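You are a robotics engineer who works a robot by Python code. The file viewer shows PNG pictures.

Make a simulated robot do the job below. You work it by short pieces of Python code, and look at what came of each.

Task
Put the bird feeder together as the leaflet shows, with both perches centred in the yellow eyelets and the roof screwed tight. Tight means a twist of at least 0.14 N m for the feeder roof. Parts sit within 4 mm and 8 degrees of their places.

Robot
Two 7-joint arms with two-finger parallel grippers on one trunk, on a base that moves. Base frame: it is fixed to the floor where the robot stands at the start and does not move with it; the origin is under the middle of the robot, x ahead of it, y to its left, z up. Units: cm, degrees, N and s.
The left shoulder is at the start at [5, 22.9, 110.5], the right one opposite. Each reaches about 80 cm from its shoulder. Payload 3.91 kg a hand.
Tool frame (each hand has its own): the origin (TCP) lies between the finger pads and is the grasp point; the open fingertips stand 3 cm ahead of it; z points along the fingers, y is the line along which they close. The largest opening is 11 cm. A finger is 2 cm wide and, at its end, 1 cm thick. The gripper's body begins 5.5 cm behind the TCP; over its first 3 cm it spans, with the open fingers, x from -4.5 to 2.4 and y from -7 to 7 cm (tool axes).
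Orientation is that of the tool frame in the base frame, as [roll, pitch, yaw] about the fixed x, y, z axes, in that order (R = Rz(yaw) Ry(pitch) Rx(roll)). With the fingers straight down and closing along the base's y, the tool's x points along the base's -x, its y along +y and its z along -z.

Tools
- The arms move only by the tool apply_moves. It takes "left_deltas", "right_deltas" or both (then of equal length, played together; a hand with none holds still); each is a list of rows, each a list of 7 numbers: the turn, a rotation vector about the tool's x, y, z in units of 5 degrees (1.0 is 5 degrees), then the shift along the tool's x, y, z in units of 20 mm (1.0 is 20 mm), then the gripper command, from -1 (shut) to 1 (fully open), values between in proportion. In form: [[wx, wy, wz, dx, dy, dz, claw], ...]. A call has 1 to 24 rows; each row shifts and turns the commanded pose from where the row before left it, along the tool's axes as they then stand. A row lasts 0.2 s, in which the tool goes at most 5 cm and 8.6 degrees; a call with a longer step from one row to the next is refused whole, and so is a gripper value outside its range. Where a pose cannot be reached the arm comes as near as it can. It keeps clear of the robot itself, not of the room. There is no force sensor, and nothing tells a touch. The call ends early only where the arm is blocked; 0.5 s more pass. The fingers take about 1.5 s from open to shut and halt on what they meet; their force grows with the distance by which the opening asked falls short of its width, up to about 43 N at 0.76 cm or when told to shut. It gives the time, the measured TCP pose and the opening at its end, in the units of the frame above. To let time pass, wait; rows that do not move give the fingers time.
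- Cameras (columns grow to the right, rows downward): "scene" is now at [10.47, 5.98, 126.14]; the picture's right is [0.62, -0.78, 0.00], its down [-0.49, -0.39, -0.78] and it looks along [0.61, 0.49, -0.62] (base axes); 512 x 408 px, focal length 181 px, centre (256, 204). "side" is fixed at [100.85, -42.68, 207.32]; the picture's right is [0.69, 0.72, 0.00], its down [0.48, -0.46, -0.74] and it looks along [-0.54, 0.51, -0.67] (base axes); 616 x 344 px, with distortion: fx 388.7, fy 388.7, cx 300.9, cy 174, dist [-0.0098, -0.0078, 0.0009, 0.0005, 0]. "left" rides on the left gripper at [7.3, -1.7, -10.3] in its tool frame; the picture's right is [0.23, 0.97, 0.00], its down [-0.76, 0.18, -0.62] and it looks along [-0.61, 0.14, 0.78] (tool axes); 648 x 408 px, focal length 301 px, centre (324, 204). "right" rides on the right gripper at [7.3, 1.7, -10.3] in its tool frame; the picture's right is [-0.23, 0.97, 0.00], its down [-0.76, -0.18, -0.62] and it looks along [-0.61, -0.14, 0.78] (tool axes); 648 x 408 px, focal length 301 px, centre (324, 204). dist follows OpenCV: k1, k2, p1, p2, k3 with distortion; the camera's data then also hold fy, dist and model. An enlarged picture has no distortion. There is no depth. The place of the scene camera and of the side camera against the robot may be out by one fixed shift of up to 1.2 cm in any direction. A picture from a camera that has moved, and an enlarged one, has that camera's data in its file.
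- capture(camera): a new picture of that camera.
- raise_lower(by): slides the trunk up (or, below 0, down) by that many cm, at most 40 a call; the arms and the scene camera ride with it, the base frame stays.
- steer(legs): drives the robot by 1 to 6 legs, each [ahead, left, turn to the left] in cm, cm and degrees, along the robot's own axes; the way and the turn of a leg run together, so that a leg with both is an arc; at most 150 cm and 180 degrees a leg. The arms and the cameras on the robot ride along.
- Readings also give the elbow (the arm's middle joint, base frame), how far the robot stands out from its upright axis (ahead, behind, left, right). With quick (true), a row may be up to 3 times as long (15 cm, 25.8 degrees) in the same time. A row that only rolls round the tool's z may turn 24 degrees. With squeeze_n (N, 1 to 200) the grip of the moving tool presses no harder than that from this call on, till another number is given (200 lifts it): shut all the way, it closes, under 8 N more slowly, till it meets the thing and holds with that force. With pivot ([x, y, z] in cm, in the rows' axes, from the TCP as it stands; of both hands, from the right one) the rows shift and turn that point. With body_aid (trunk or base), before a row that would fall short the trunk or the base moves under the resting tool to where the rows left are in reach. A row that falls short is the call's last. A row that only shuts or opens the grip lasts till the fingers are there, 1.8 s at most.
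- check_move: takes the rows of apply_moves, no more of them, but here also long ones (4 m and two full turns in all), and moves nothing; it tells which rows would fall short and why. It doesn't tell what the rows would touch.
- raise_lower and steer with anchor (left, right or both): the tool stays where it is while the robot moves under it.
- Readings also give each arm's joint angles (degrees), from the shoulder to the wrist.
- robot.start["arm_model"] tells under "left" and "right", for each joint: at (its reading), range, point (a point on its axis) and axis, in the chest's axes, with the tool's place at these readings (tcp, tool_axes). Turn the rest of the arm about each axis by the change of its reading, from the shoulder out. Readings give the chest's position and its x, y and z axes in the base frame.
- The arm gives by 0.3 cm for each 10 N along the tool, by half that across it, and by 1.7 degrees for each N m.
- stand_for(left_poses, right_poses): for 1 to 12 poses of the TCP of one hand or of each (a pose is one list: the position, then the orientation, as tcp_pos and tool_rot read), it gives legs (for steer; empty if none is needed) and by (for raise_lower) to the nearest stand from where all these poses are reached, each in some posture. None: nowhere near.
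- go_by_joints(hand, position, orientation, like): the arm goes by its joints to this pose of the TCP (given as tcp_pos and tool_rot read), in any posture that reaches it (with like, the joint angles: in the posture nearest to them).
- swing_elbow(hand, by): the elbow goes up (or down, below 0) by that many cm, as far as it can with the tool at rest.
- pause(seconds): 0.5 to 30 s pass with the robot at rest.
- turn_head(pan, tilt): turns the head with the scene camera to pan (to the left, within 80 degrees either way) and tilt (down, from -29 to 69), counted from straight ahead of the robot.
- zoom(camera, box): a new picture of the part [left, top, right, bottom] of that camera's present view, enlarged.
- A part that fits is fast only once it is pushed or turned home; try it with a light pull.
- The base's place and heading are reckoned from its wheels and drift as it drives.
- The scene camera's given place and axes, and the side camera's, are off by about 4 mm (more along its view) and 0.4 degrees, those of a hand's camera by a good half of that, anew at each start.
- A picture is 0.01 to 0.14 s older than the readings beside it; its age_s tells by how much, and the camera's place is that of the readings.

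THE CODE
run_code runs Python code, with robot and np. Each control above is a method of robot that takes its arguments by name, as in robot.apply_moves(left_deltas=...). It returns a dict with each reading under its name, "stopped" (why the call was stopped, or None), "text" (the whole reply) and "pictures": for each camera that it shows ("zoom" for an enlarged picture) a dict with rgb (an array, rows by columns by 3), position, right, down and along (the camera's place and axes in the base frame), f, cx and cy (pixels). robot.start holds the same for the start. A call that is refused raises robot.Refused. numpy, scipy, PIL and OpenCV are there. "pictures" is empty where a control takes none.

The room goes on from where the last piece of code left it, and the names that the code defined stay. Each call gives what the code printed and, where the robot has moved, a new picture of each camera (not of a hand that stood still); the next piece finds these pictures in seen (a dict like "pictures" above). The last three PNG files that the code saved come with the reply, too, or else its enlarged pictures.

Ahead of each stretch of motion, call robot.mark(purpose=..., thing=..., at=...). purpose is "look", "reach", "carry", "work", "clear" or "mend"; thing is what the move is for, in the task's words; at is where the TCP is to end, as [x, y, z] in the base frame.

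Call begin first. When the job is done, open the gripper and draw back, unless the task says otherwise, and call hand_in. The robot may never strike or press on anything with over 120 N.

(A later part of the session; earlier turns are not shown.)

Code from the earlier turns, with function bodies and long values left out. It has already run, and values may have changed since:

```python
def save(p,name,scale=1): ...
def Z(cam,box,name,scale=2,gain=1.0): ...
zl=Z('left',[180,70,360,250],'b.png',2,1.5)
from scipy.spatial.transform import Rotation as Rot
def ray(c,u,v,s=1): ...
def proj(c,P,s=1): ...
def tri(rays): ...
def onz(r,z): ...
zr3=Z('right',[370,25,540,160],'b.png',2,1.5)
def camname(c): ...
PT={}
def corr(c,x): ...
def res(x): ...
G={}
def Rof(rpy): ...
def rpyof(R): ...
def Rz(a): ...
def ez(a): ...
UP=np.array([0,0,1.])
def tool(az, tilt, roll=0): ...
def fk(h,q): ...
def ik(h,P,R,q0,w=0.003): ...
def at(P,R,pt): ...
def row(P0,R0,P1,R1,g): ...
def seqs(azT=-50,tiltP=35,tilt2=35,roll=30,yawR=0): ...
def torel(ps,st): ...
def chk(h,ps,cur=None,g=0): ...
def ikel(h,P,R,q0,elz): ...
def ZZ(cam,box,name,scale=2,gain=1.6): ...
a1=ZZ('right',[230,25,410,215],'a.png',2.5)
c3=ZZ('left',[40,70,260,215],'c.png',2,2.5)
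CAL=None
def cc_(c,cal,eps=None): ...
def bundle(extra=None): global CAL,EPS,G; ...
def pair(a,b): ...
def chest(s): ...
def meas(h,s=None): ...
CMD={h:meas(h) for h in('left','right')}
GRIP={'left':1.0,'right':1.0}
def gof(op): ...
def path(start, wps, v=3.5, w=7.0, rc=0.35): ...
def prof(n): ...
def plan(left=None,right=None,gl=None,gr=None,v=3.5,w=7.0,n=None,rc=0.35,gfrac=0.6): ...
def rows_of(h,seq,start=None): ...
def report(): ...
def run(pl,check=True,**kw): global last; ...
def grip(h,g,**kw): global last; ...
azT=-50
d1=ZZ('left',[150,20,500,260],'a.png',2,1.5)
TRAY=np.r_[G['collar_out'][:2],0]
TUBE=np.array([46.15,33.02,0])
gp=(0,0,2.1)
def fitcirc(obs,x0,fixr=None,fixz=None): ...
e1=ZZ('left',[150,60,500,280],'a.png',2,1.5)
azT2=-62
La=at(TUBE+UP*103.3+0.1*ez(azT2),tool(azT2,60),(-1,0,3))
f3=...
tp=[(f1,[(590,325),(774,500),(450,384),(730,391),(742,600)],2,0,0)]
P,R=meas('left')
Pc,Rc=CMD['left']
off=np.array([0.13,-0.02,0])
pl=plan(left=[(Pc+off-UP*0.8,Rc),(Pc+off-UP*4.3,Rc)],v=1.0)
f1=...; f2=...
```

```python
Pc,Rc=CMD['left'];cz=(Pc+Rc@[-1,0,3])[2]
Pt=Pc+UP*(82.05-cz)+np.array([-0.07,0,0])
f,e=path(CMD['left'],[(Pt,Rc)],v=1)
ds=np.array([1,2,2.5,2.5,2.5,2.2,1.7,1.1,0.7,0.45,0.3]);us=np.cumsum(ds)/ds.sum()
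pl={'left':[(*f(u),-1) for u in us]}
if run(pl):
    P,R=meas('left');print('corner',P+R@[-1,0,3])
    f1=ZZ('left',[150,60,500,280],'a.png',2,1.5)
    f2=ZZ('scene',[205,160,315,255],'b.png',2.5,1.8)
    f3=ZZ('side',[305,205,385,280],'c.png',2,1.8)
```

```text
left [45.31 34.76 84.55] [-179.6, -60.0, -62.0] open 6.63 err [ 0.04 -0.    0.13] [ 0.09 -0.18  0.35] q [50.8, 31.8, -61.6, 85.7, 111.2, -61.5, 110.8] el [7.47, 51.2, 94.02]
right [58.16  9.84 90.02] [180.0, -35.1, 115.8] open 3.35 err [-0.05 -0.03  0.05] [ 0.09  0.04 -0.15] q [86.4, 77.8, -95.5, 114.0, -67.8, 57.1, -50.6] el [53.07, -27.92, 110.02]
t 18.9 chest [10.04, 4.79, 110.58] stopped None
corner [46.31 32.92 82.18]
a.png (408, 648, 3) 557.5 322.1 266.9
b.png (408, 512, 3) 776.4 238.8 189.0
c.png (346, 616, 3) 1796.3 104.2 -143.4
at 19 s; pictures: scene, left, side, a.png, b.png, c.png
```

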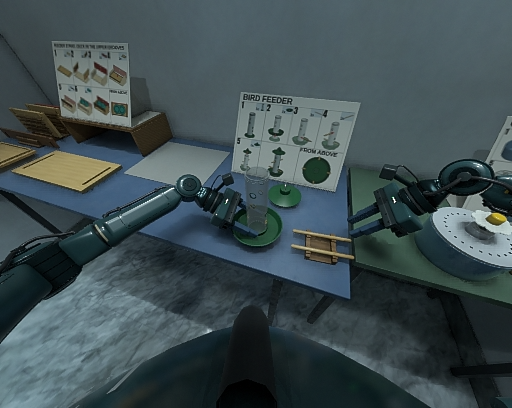

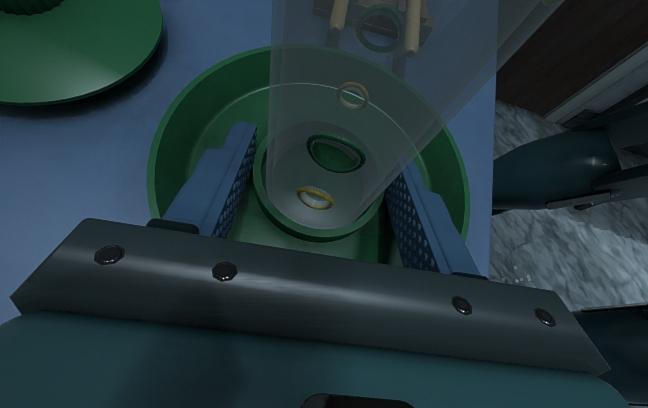

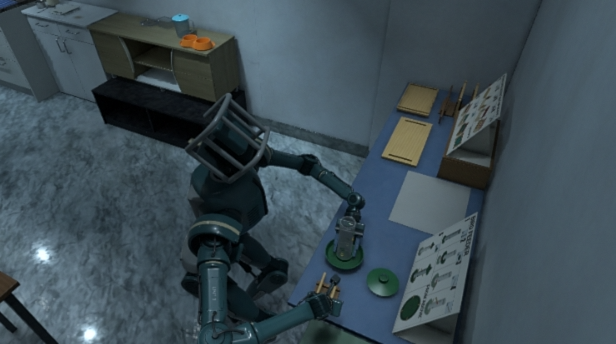

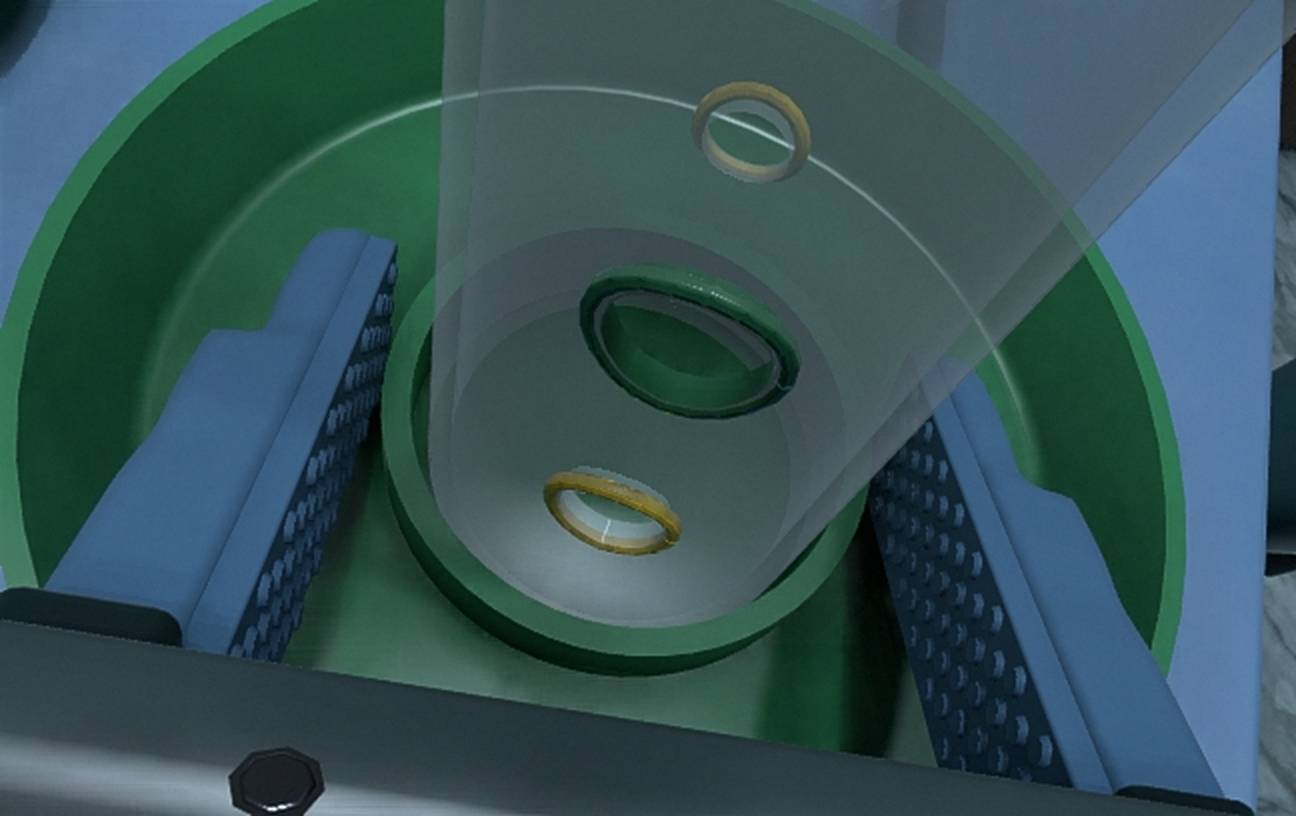

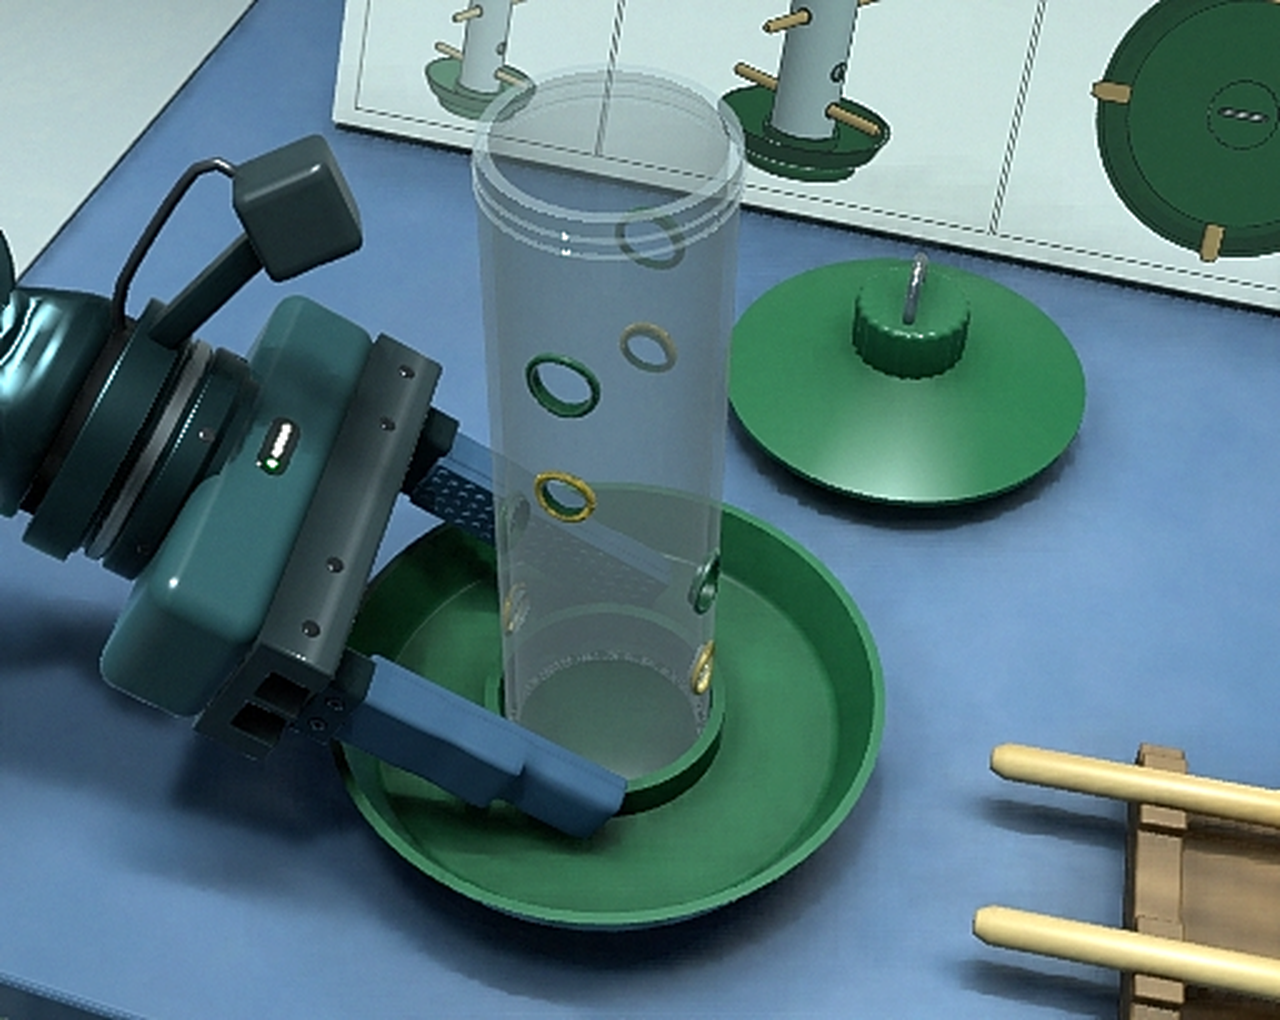

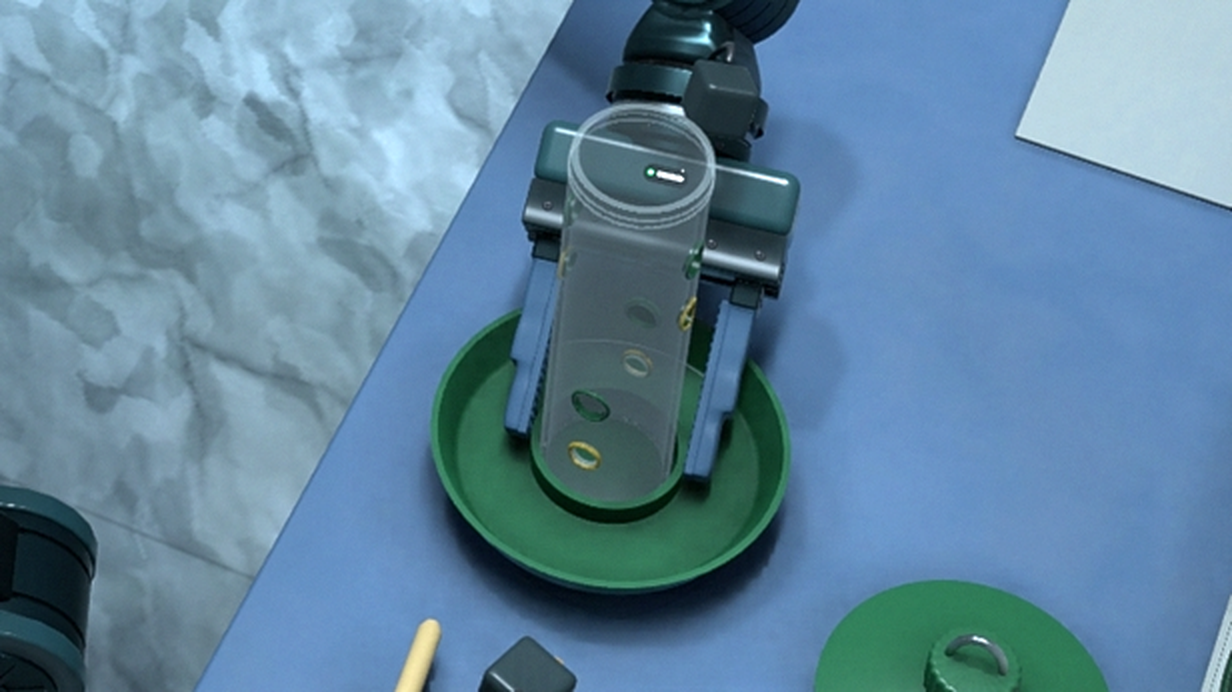

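```python
robot.mark(purpose='work',thing='feeder tray',at=list(map(float,CMD['left'][0]-UP*0.3)))
Pc,Rc=CMD['left']
run({'left':[(Pc-UP*0.15,Rc,-1),(Pc-UP*0.3,Rc,-1)]})
P,R=meas('left');print('corner',P+R@[-1,0,3])
f1=ZZ('left',[150,60,500,280],'a.png',2,1.5)
f2=ZZ('scene',[205,160,315,255],'b.png',2.5,1.8)
```

```text
left [45.31 34.77 84.54] [-179.4, -60.4, -62.1] open 6.63 err [0.04 0.01 0.42] [-0.21 -0.45  0.42] q [50.6, 31.8, -61.4, 85.6, 111.4, -61.5, 110.6] el [7.44, 51.11, 93.76]
right [58.15  9.83 90.02] [179.9, -35.1, 115.8] open 3.35 err [-0.06 -0.04  0.05] [ 0.13 -0.03 -0.21] q [86.4, 77.8, -95.5, 114.0, -67.8, 57.1, -50.6] el [53.07, -27.92, 110.02]
t 19.5 chest [10.03, 4.78, 110.59] stopped None
corner [46.33 32.92 82.19]
a.png (408, 648, 3) 557.5 322.1 266.9
b.png (408, 512, 3) 776.4 238.8 189.0
at 20 s; pictures: scene, side, a.png, b.png
```

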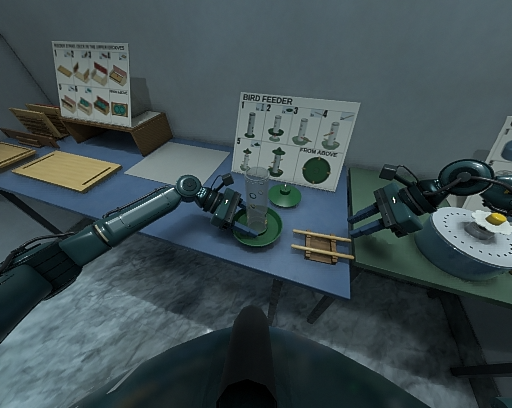

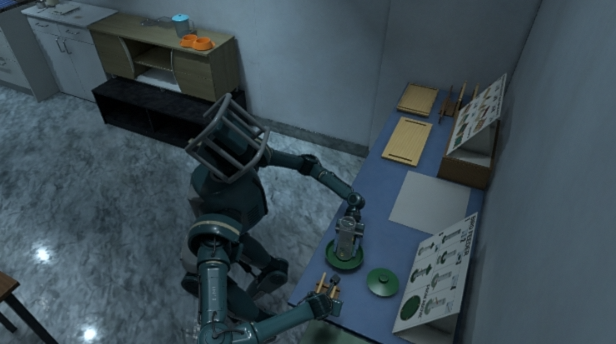

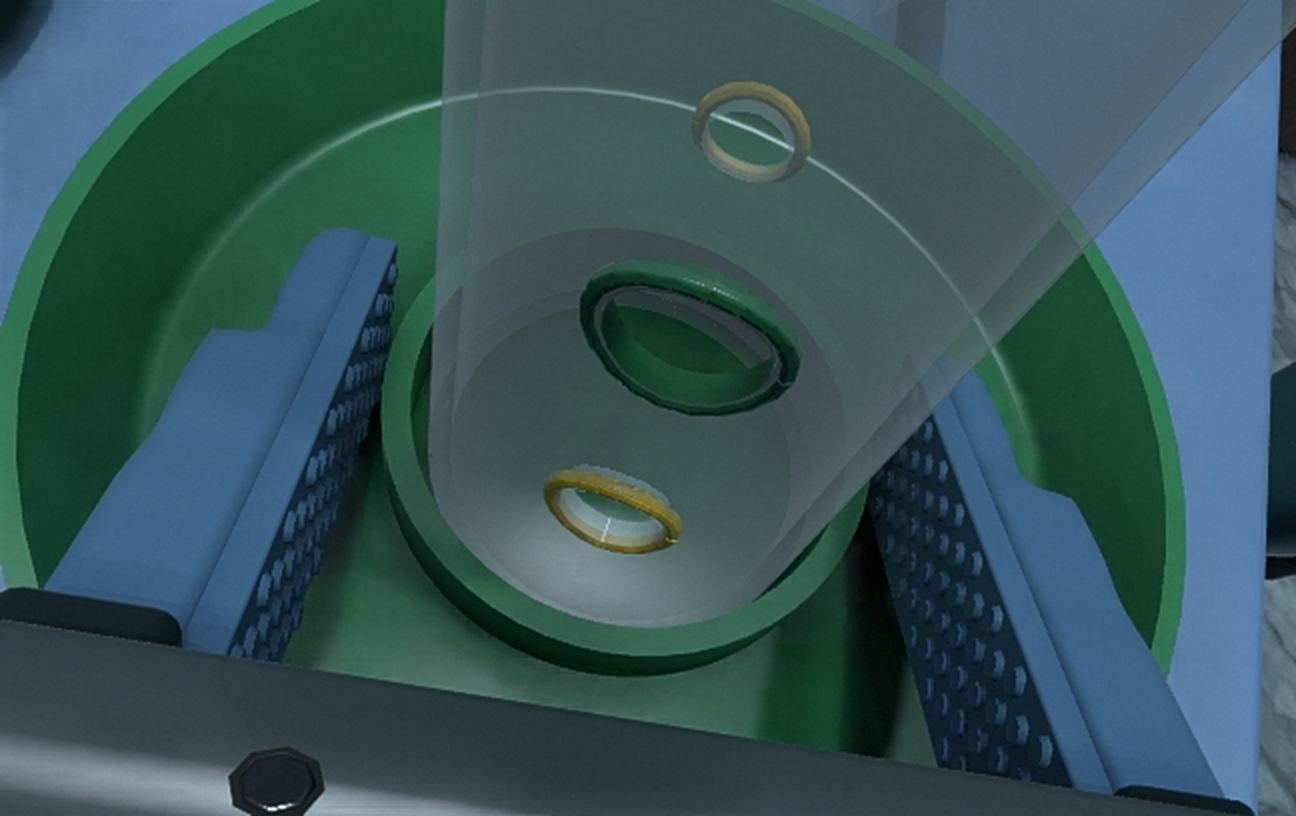

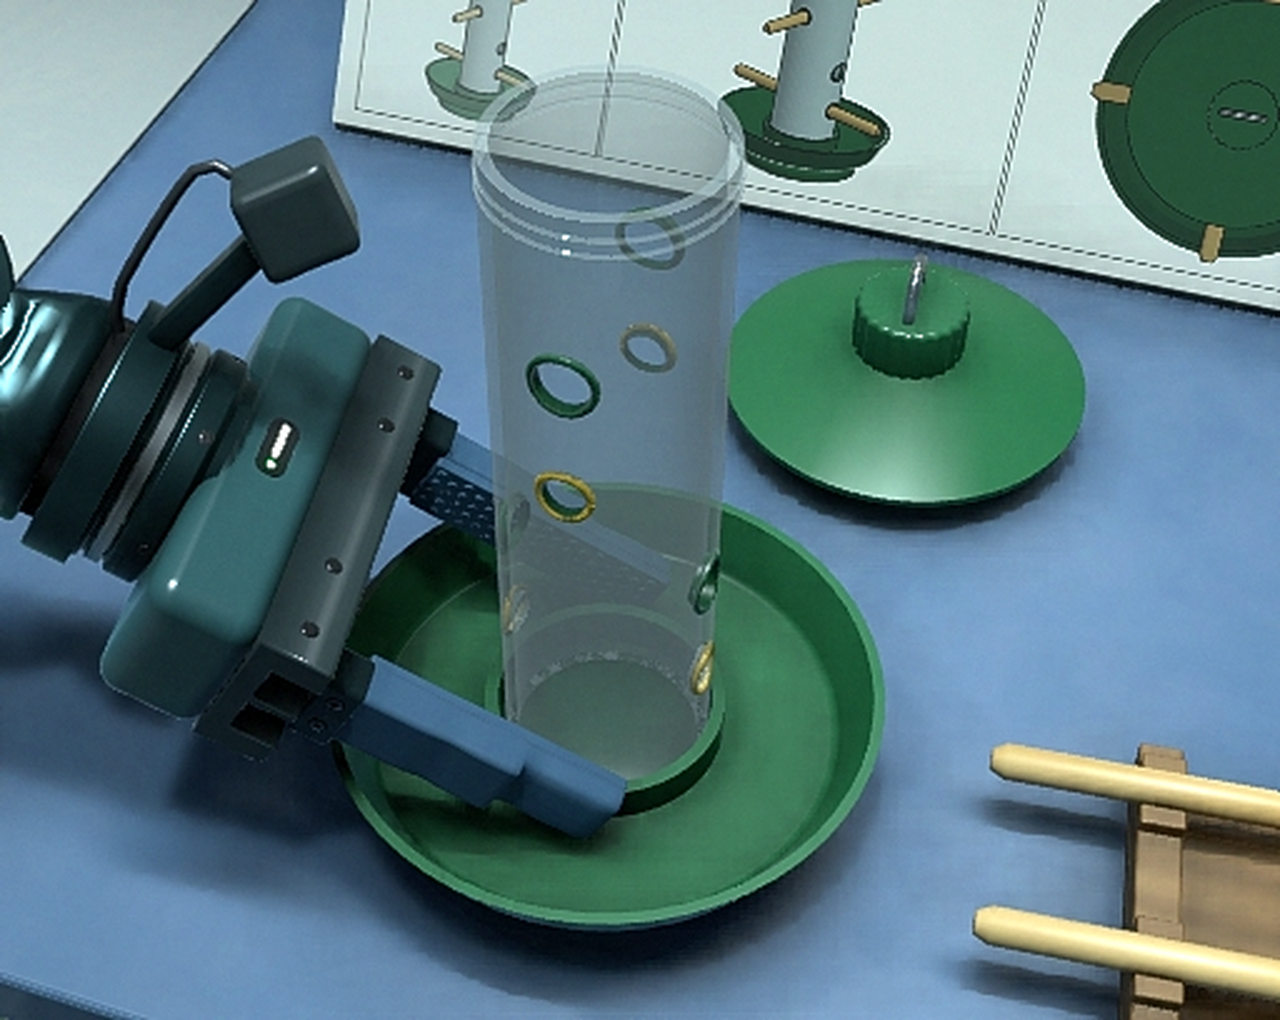

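```python
g1=ZZ('right',[170,0,450,230],'a.png',2,1.5)
cc=cc_(g1,CAL)
for k in('pf-','pn-','rest-','tc'): print(k,proj(cc,G[k],2))
for t in(0.3,0.7): print(t,proj(cc,G['pf-']*(1-t)+G['pf+']*t,2),proj(cc,G['pn-']*(1-t)+G['pn+']*t,2))
print(proj(cc_(f1,CAL),[G['YLr'],G['YLl'],G['GLl']],2))
```

```text
a.png (408, 648, 3) 534.1 348.8 361.9
pf- [[753.6 709. ]]
pn- [[495.93 756.65]]
rest- [[411.13 579.97]]
tc [[129.75 763.38]]
0.3 [[706.   459.13]] [[446.81 515.87]]
0.7 [[640.8  116.92]] [[379.6  186.39]]
[[761.63 128.8 ]
 [622.53 506.58]
 [701.7  323.78]]
at 20 s; pictures: a.png
```

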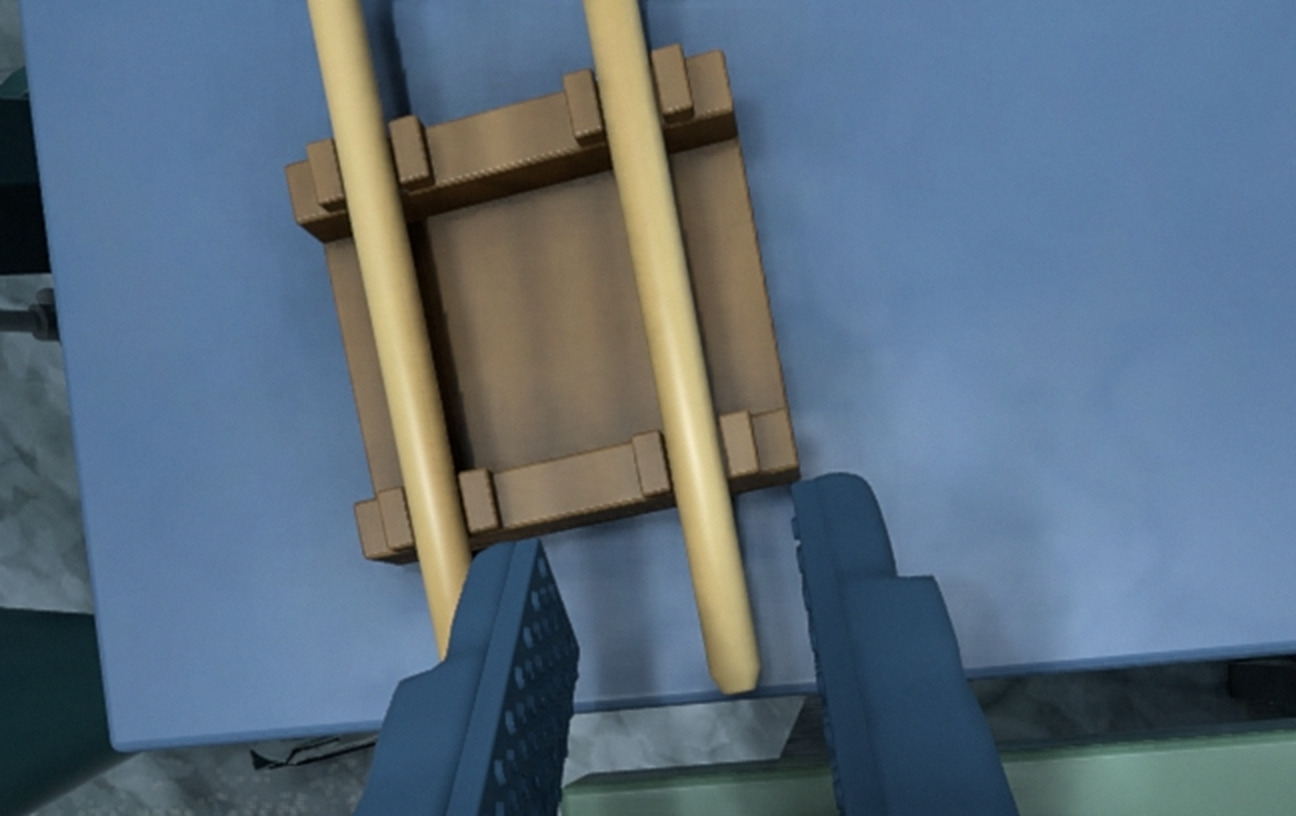

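```python
PT['pf-']+=[(g1,739,689,2)]
PT['rest-']+=[(g1,397,565,2)]
PT['YLr']+=[(f1,751,131,2)];PT['YLl']+=[(f1,613,511,2)];PT['GLl']+=[(f1,690,342,2)]
PT['YUn']+=[(f2,565,497,2.5)];PT['YUf']+=[(f2,648,347,2.5)];PT['YLr']+=[(f2,703,668,2.5)];PT['pf+']+=[(f2,993,762,2.5)];PT['pn+']+=[(f2,976,924,2.5)]
LN=[('pf-','pf+',g1,[(611,0),(646,200),(683,400),(722,600)]),('pn-','pn+',g1,[(334,0),(373,200),(414,400)])]
FC2=[(g1,539,539,1,-1),(g1,579,652,-1,-1),(g1,792,486,1,1),(f1,397,240,1,-1),(f1,911,353,1,1)]
def extra(g,cal):
    r=[]
    for a,b,c,pts in LN:
        cc=cc_(c,cal);d=g[b]-g[a]
        for u,v in pts:
            o,dd=ray(cc,u,v,c['s']);n=np.cross(d,dd);r.append((g[a]-o)@n/np.linalg.norm(n)/0.05)
    for c,u,v,sx,sy in FC2:
        cc=cc_(c,cal);h=c['cam'];s=c['st'];R=Rof(s[h+'_tool_rot']);P=np.array(s[h+'_tcp_pos'])+R@[sx*(0.97+cal['fc'][0]),sy*(s[h+'_opening']/2+0.02+cal['fc'][1]),2.95+cal['fc'][2]]
        r+=list((proj(cc,P,2)[0]-[u,v])/2/c['f']*np.linalg.norm(P-cc['position'])/0.05)
    for a,b in[('YUn','YUf'),('GUn','GUf'),('YLr','YLl'),('GLr','GLl')]: r+=list(((g[a]+g[b])[:2]/2-g['tubetop'][:2])/0.04)
    return r
bundle(extra)
for a,b in[('YUn','YUf'),('GUn','GUf'),('YLr','YLl'),('GLr','GLl'),('pn-','pn+'),('pf-','pf+')]: pair(a,b)
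for e in EPS: print(e,EPS[e])
```

```text
rms 0.963199944412261
scene [ 0.56 -0.23  1.06 -0.37 -0.31 -0.05]
side [-0.96 -0.54  0.49 -0.13  0.43  0.24]
left [-0.07 -0.13  0.14  0.15 -0.02 -0.03]
right [ 0.14 -0.28  0.27 -0.01  0.59  0.03]
shift [0.06 0.2  0.35]
odo [-0.21  0.09 -0.77]
fc [-0.01  0.05 -0.01]
YUn [43.53 32.29 93.55]
YUf [48.7  33.87 93.55]
GUn [43.56 32.29 96.93]
GUf [48.67 33.83 96.93]
YLl [45.31 35.64 85.57]
YLr [46.87 30.5  85.57]
GLl [45.34 35.59 88.95]
GLr [46.85 30.55 88.95]
pn+ [46.69 21.74 82.41]
pn- [53.69  7.43 82.42]
pf+ [51.33 24.   82.42]
pf- [58.31  9.68 82.43]
tc [44.56  4.41 79.83]
rest+ [46.84 17.35 80.1 ]
rest- [50.27 10.23 80.18]
paper [46.67 61.94 80.15]
loopn [62.91 34.24 84.6 ]
loopf [64.92 35.06 84.62]
trayrim [41.16 49.7  82.    7.58]
collar_in [41.15 49.7  81.42  2.93]
collar_bot [41.17 49.88 80.31  2.78]
trayfloor [41.17 49.72 80.46  6.33]
roofrim [63.89 34.66 81.49  5.97]
knobtop [63.87 34.65 84.52  1.77]
tubetop [ 46.11  33.08 101.48   2.76]
baserim [46.11 33.09 80.77  5.17]
tubebot [46.15 33.18 81.55  2.67]
collar_out [41.15 49.71 81.43  3.29]
collar_base [41.14 49.68 80.4   3.27]
YUn YUf [46.12 33.08 93.55] 5.4 16.99
GUn GUf [46.11 33.06 96.93] 5.35 16.73
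YLr YLl [46.09 33.07 85.57] 5.37 106.93
GLr GLl [46.09 33.07 88.95] 5.26 106.67
pn- pn+ [50.19 14.58 82.41] 15.93 116.06
pf- pf+ [54.82 16.84 82.43] 15.92 115.99
('left', 0.0) [ 0.12 -0.03 -0.01 -0.01  0.   -0.02]
('left', 3.8) [ 0.   -0.01 -0.    0.01 -0.02  0.  ]
('left', 6.6) [0.   0.   0.02 0.   0.   0.01]
('left', 19.5) [-0.03 -0.02  0.01 -0.    0.01  0.  ]
('right', 0.0) [-0.02 -0.02 -0.    0.02 -0.03 -0.02]
('right', 3.8) [-0.02 -0.17 -0.09  0.    0.01  0.03]
('right', 19.5) [ 0.02 -0.01 -0.   -0.01  0.01  0.  ]
('scene', 0.0) [ 0.    0.01 -0.   -0.   -0.    0.01]
('scene', 3.8) [-0.   -0.01  0.01  0.01  0.01  0.01]
('scene', 6.6) [-0.01 -0.   -0.01 -0.03 -0.01 -0.01]
('scene', 19.5) [ 0.01  0.    0.    0.02  0.01 -0.01]
at 20 s; pictures: none, as the robot has not moved
```

```python
TUBE=np.array([46.13,33.06,0]);azP=116.0
pf=(G['pf+']+G['pf-'])/2-6.4*ez(azP);pf[2]=82.36
Lh=at(TUBE+UP*89.5,tool(-73.2,75),(0,0,1.8))
Rg=at(pf,tool(azP,35),gp)
Pc,Rc=CMD['left'];rel=[(Pc+UP*0.3,Rc,gof(7.6)),(Pc+UP*0.4,Rc,gof(7.6))]
CMDsave=dict(CMD);CMD['left']=(rel[-1][0],Rc);GRIP['left']=gof(7.6)
pl=plan(left=[(Pc+UP*3,Rc),Lh],v=1.8,w=4)
CMD['left']=CMDsave['left']
pl['left']=rel+pl['left']
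pl.update(plan(right=[Rg],n=len(pl['left'])))
print(len(pl['left']))
robot.mark(purpose='reach',thing='feeder tube and first perch',at=list(map(float,Lh[0])))
if run(pl):
    h1=ZZ('left',[150,20,500,260],'a.png',2,1.5)
    h2=ZZ('scene',[200,150,400,280],'b.png',2.5,1.8)
    h3=ZZ('right',[170,0,450,230],'c.png',2,1.5)
```

```text
10
left [45.8  34.72 89.98] [-179.5, -74.6, -73.8] open 7.58 err [ 0.17 -0.    0.01] [ 0.42 -0.01 -0.12] q [51.7, 25.5, -54.3, 74.5, 125.8, -77.1, 98.6] el [10.48, 49.5, 93.69]
right [58.1  10.02 84.1 ] [180.0, -35.1, 115.8] open 3.35 err [-0.05  0.02  0.02] [ 0.09  0.04 -0.2 ] q [79.1, 75.1, -98.2, 111.0, -70.5, 49.2, -54.5] el [54.25, -27.16, 108.71]
t 21.9 chest [10.05, 4.79, 110.57] stopped None
a.png (408, 648, 3) 511.9 322.3 312.8
b.png (408, 512, 3) 462.8 143.4 175.8
c.png (408, 648, 3) 534.1 348.8 361.9
at 22 s; pictures: scene, right, left, side, a.png, b.png, c.png
```

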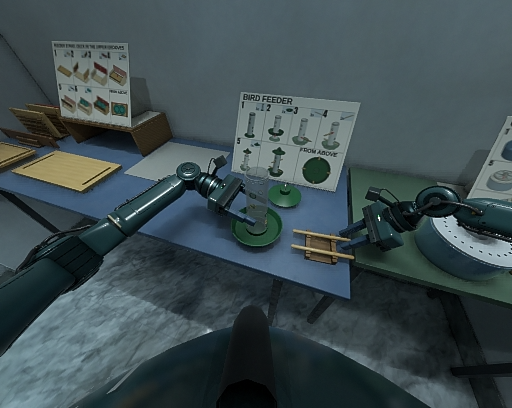

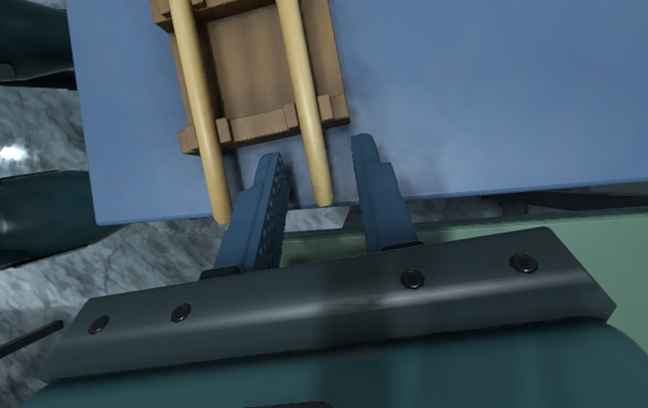

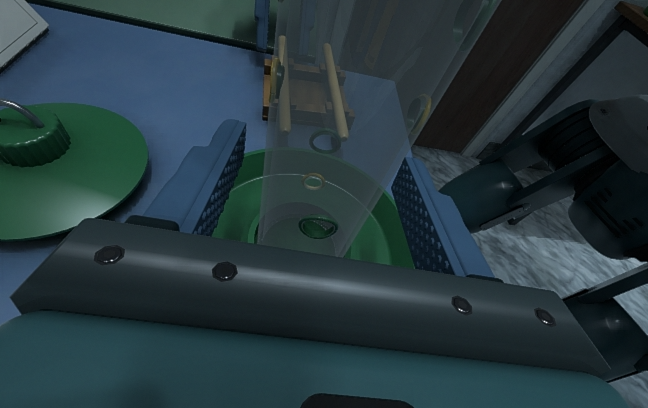

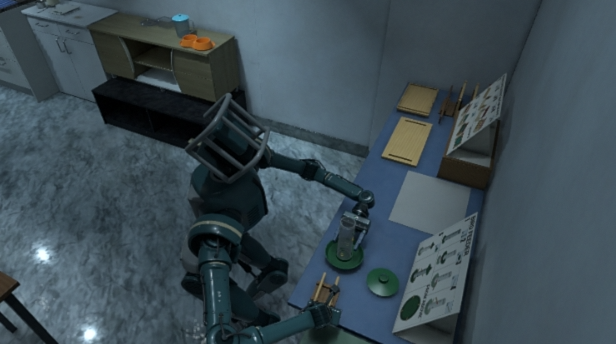

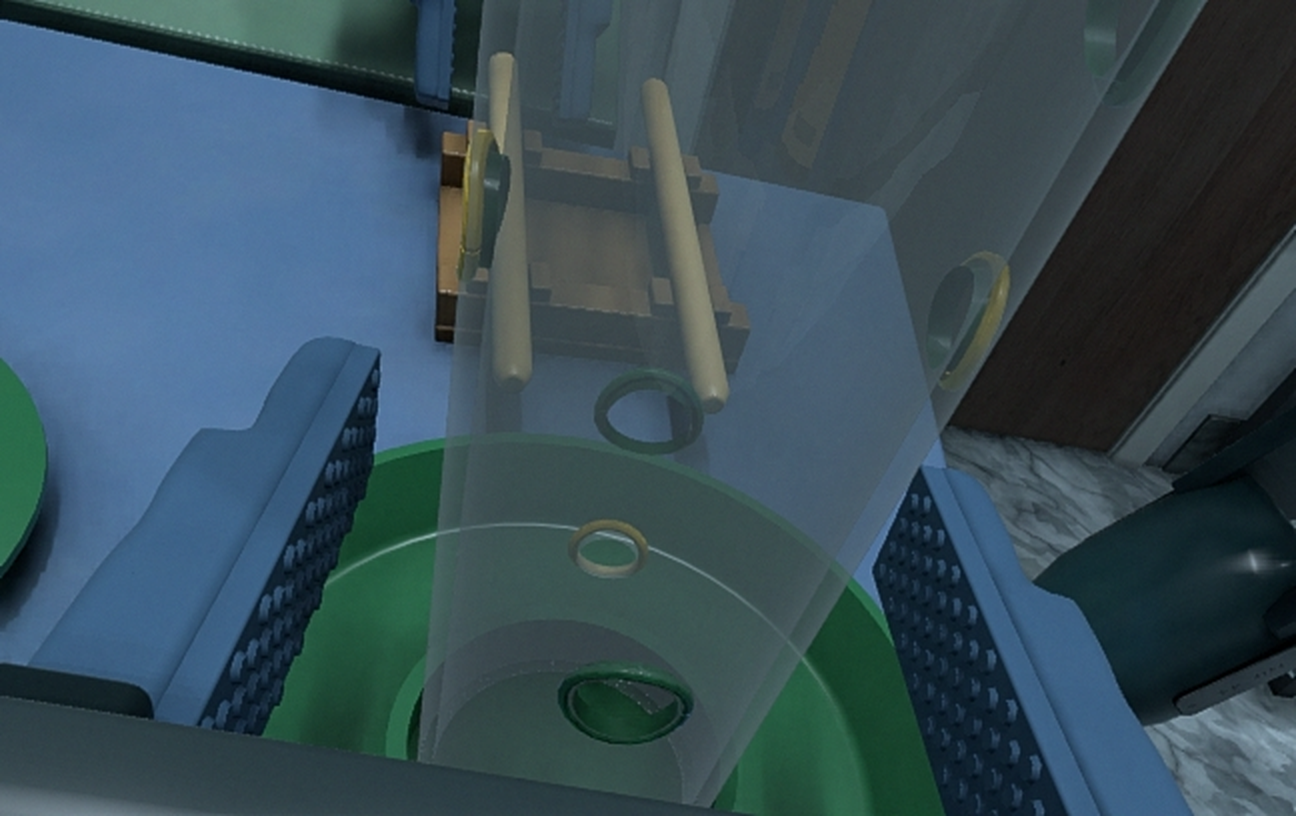

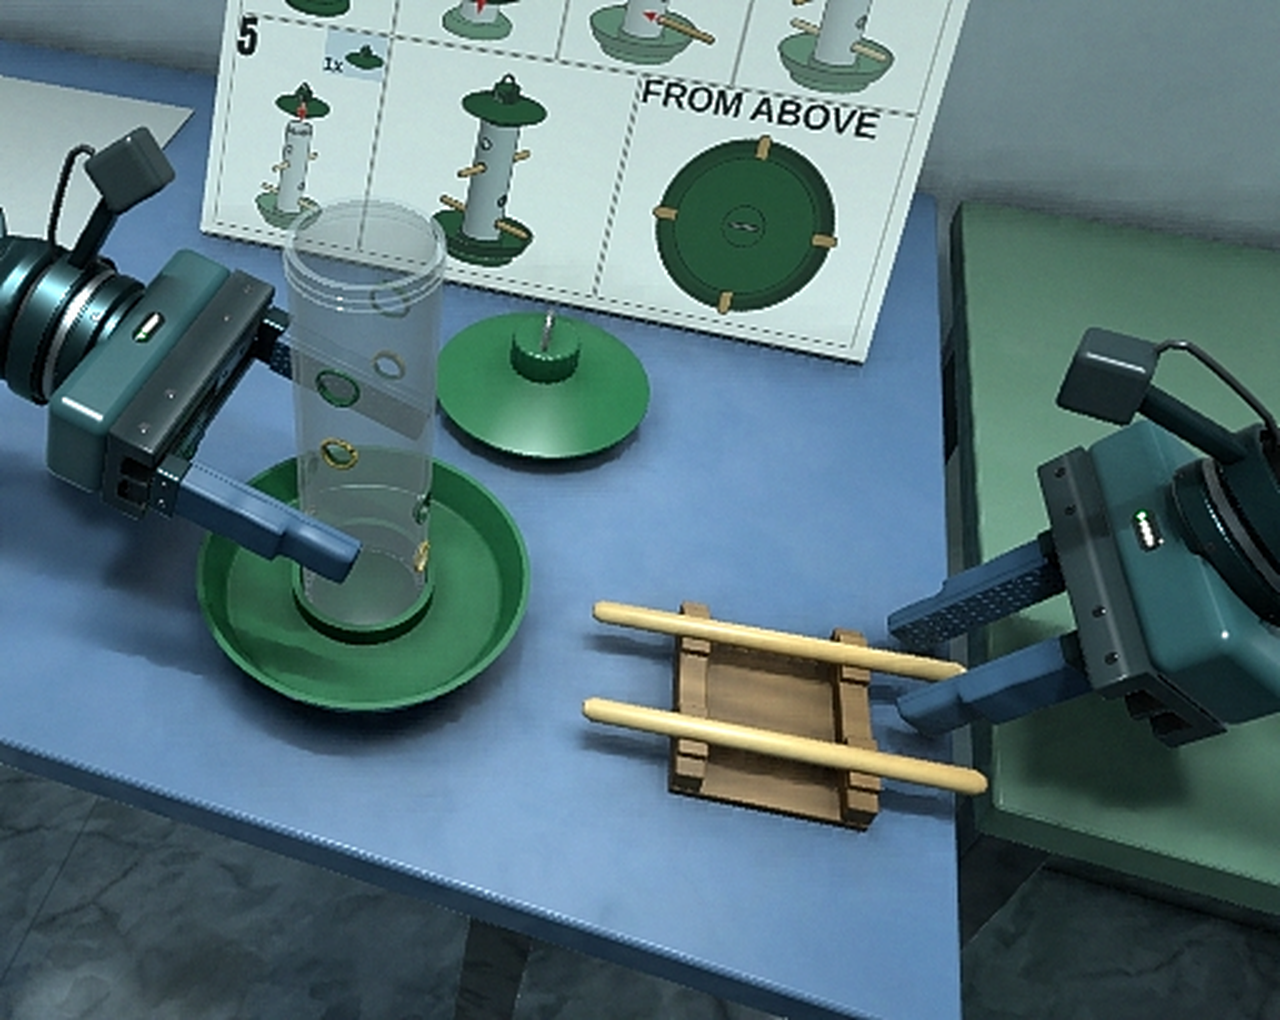

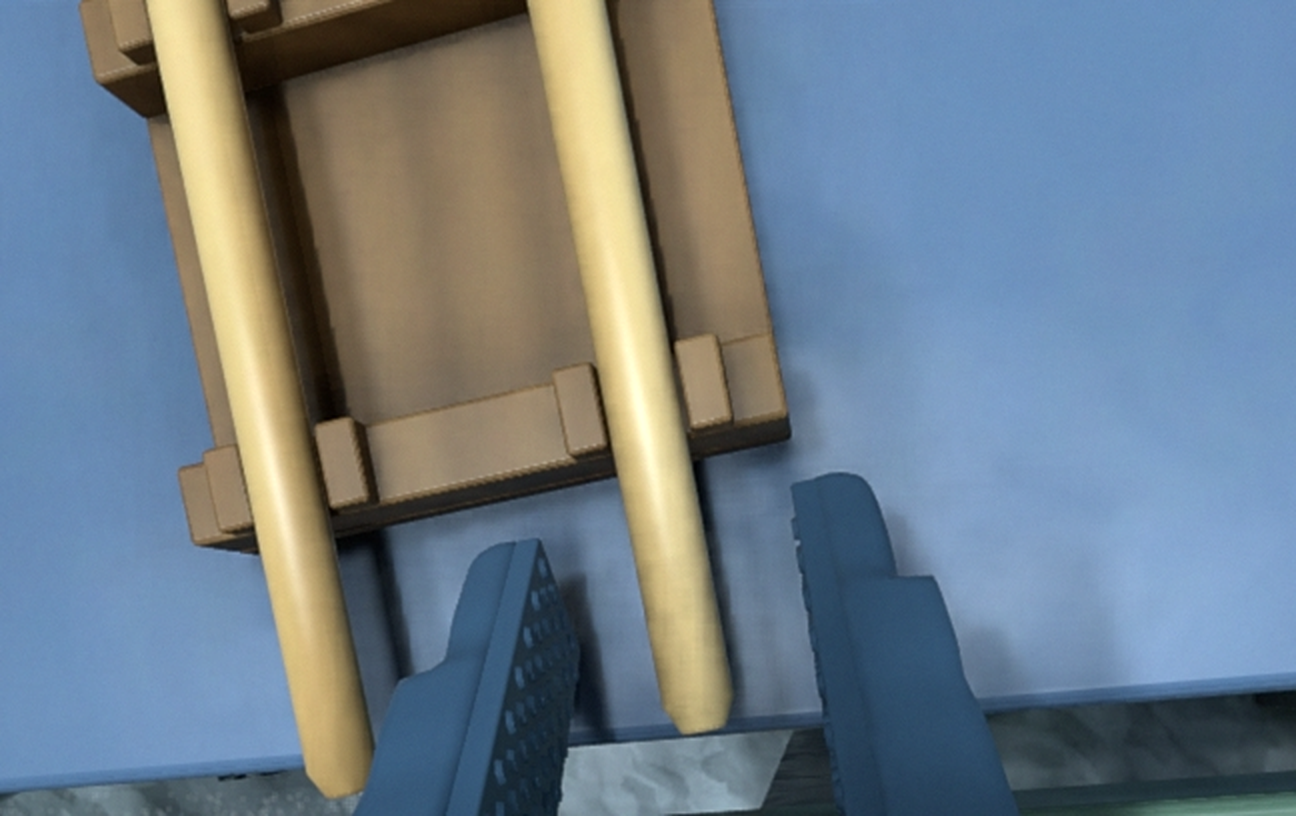

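```python
cc=cc_(h1,CAL);P,R=meas('left')
for k,(u,v) in {'YLr':(608,548),'GLr':(649,411),'GLl':(625,702),'YUf':(474,203),'YUn':(974,320),'pf+':(513,378),'pn+':(713,402)}.items():
    Q=onz(ray(cc,u,v,2),G[k][2]);print(k,proj(cc,G[k],2),(u,v),Q,Q-G[k],'tool',R.T@(Q-P))
for sx,sy,uv in[(1,-1,(381,349)),(1,1,(920,466)),(-1,1,(872,568))]: print(proj(cc,P+R@[sx*.96,sy*(7.58/2+.07),2.94],2),uv)
cc=cc_(h3,CAL);P,R=meas('right')
for uv in[(567,0),(621,300),(670,570),(702,724)]:
    Q=onz(ray(cc,*uv,2),G['pf-'][2]);print(Q,R.T@(Q-P))
for sx,sy,uv in[(1,-1,(539,539)),(-1,-1,(579,652)),(1,1,(792,486))]: print(proj(cc,P+R@[sx*.96,sy*(3.35/2+.07),2.94],2),uv)
```

```text
YLr [[609.2  547.86]] (608, 548) [46.89 30.52 85.57] [0.02 0.02 0.  ] tool [-3.1   0.17  5.35]
GLr [[650.47 413.15]] (649, 411) [46.88 30.52 88.95] [ 0.04 -0.03  0.  ] tool [0.16 0.17 4.45]
GLl [[625.3  699.15]] (625, 702) [45.33 35.64 88.95] [-0.01  0.04  0.  ] tool [-1.26  0.19 -0.7 ]
YUf [[471.9  198.72]] (474, 203) [48.65 33.92 93.55] [-0.05  0.05  0.  ] tool [ 3.86 -2.51  0.58]
YUn [[971.27 315.09]] (974, 320) [43.49 32.36 93.55] [-0.04  0.07  0.  ] tool [3.88 2.88 0.59]
pf+ [[515.19 379.53]] (513, 378) [51.4  23.98 82.42] [ 0.07 -0.02  0.  ] tool [-4.14 -2.26 13.48]
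pn+ [[715.16 400.15]] (713, 402) [46.72 21.84 82.41] [0.03 0.1  0.  ] tool [-3.94  2.84 14.16]
[[369.5  346.32]] (381, 349)
[[911.08 462.82]] (920, 466)
[[863.58 568.9 ]] (872, 568)
[54.18 18.14 82.43] [6.42 0.   6.55]
[55.81 14.68 82.43] [ 3.29 -0.04  4.35]
[57.32 11.48 82.43] [ 0.39 -0.06  2.31]
[58.26  9.63 82.43] [-1.3  -0.03  1.12]
[[539.36 535.11]] (539, 539)
[[580.42 649.46]] (579, 652)
[[794.84 481.22]] (792, 486)
at 22 s; pictures: none, as the robot has not moved
```

```python
last=robot.apply_moves(left_deltas=[[0,0,0,0,0,0,-1]],right_deltas=[[0,0,0,0,0,0,-1]],squeeze_n=35);GRIP.update(left=-1,right=-1);report()
i1=ZZ('left',[150,20,500,260],'a.png',2,1.5)
i2=ZZ('scene',[200,150,400,280],'b.png',2.5,1.8)
i3=ZZ('right',[170,0,450,230],'c.png',2,1.5)
for h,cs in(('left',[zl,c3,d1,e1,f1,h1,i1]),('right',[zr3,a1,g1,h3,i3])):
    for c in cs:
        P,R=meas(h,c['st']);B=np.stack([c['right'],c['down'],c['along']],1)
        print(h,c['st']['time_s'],R.T@(c['position']-P),Rot.from_matrix(R.T@B).as_rotvec(degrees=True))
```

```text
left [45.61 34.62 90.04] [-179.8, -75.0, -73.6] open 5.5 err [-0.02 -0.1   0.07] [ 0.01 -0.05 -0.21] q [51.4, 25.5, -54.1, 74.6, 126.0, -77.1, 98.4] el [10.46, 49.36, 93.56]
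right [58.1  10.02 84.09] [180.0, -35.1, 115.8] open 0.86 err [-0.05  0.02  0.01] [ 0.09  0.04 -0.2 ] q [79.1, 75.1, -98.2, 111.0, -70.5, 49.2, -54.5] el [54.25, -27.16, 108.71]
t 23.1 chest [10.05, 4.79, 110.57] stopped None
a.png (408, 648, 3) 511.9 322.3 312.8
b.png (408, 512, 3) 462.8 143.4 175.8
c.png (408, 648, 3) 534.1 348.8 361.9
left 0.0 [  7.42  -1.58 -10.41] [-32.53 -25.82  73.74]
left 3.8 [  7.3   -1.68 -10.25] [-32.4  -25.92  73.81]
left 6.6 [  7.33  -1.58 -10.32] [-32.77 -25.73  73.79]
left 11.6 [  7.34  -1.79 -10.16] [-32.63 -25.68  73.87]
left 19.5 [  7.3   -1.65 -10.38] [-32.64 -25.86  73.83]
left 21.9 [  7.23  -1.44 -10.29] [-32.42 -25.91  73.74]
left 23.1 [  7.32  -1.55 -10.3 ] [-32.27 -25.71  73.65]
right 0.0 [  7.2    1.8  -10.39] [-27.45 -34.52  98.74]
right 3.8 [  7.26   1.86 -10.56] [-27.42 -34.6   98.84]
right 19.5 [  7.47   1.71 -10.41] [-27.32 -34.66  98.72]
right 21.9 [  7.32   1.63 -10.3 ] [-27.47 -34.58  98.75]
right 23.1 [  7.33   1.62 -10.3 ] [-27.47 -34.59  98.74]
at 23 s; pictures: scene, right, left, side, a.png, b.png, c.png
```

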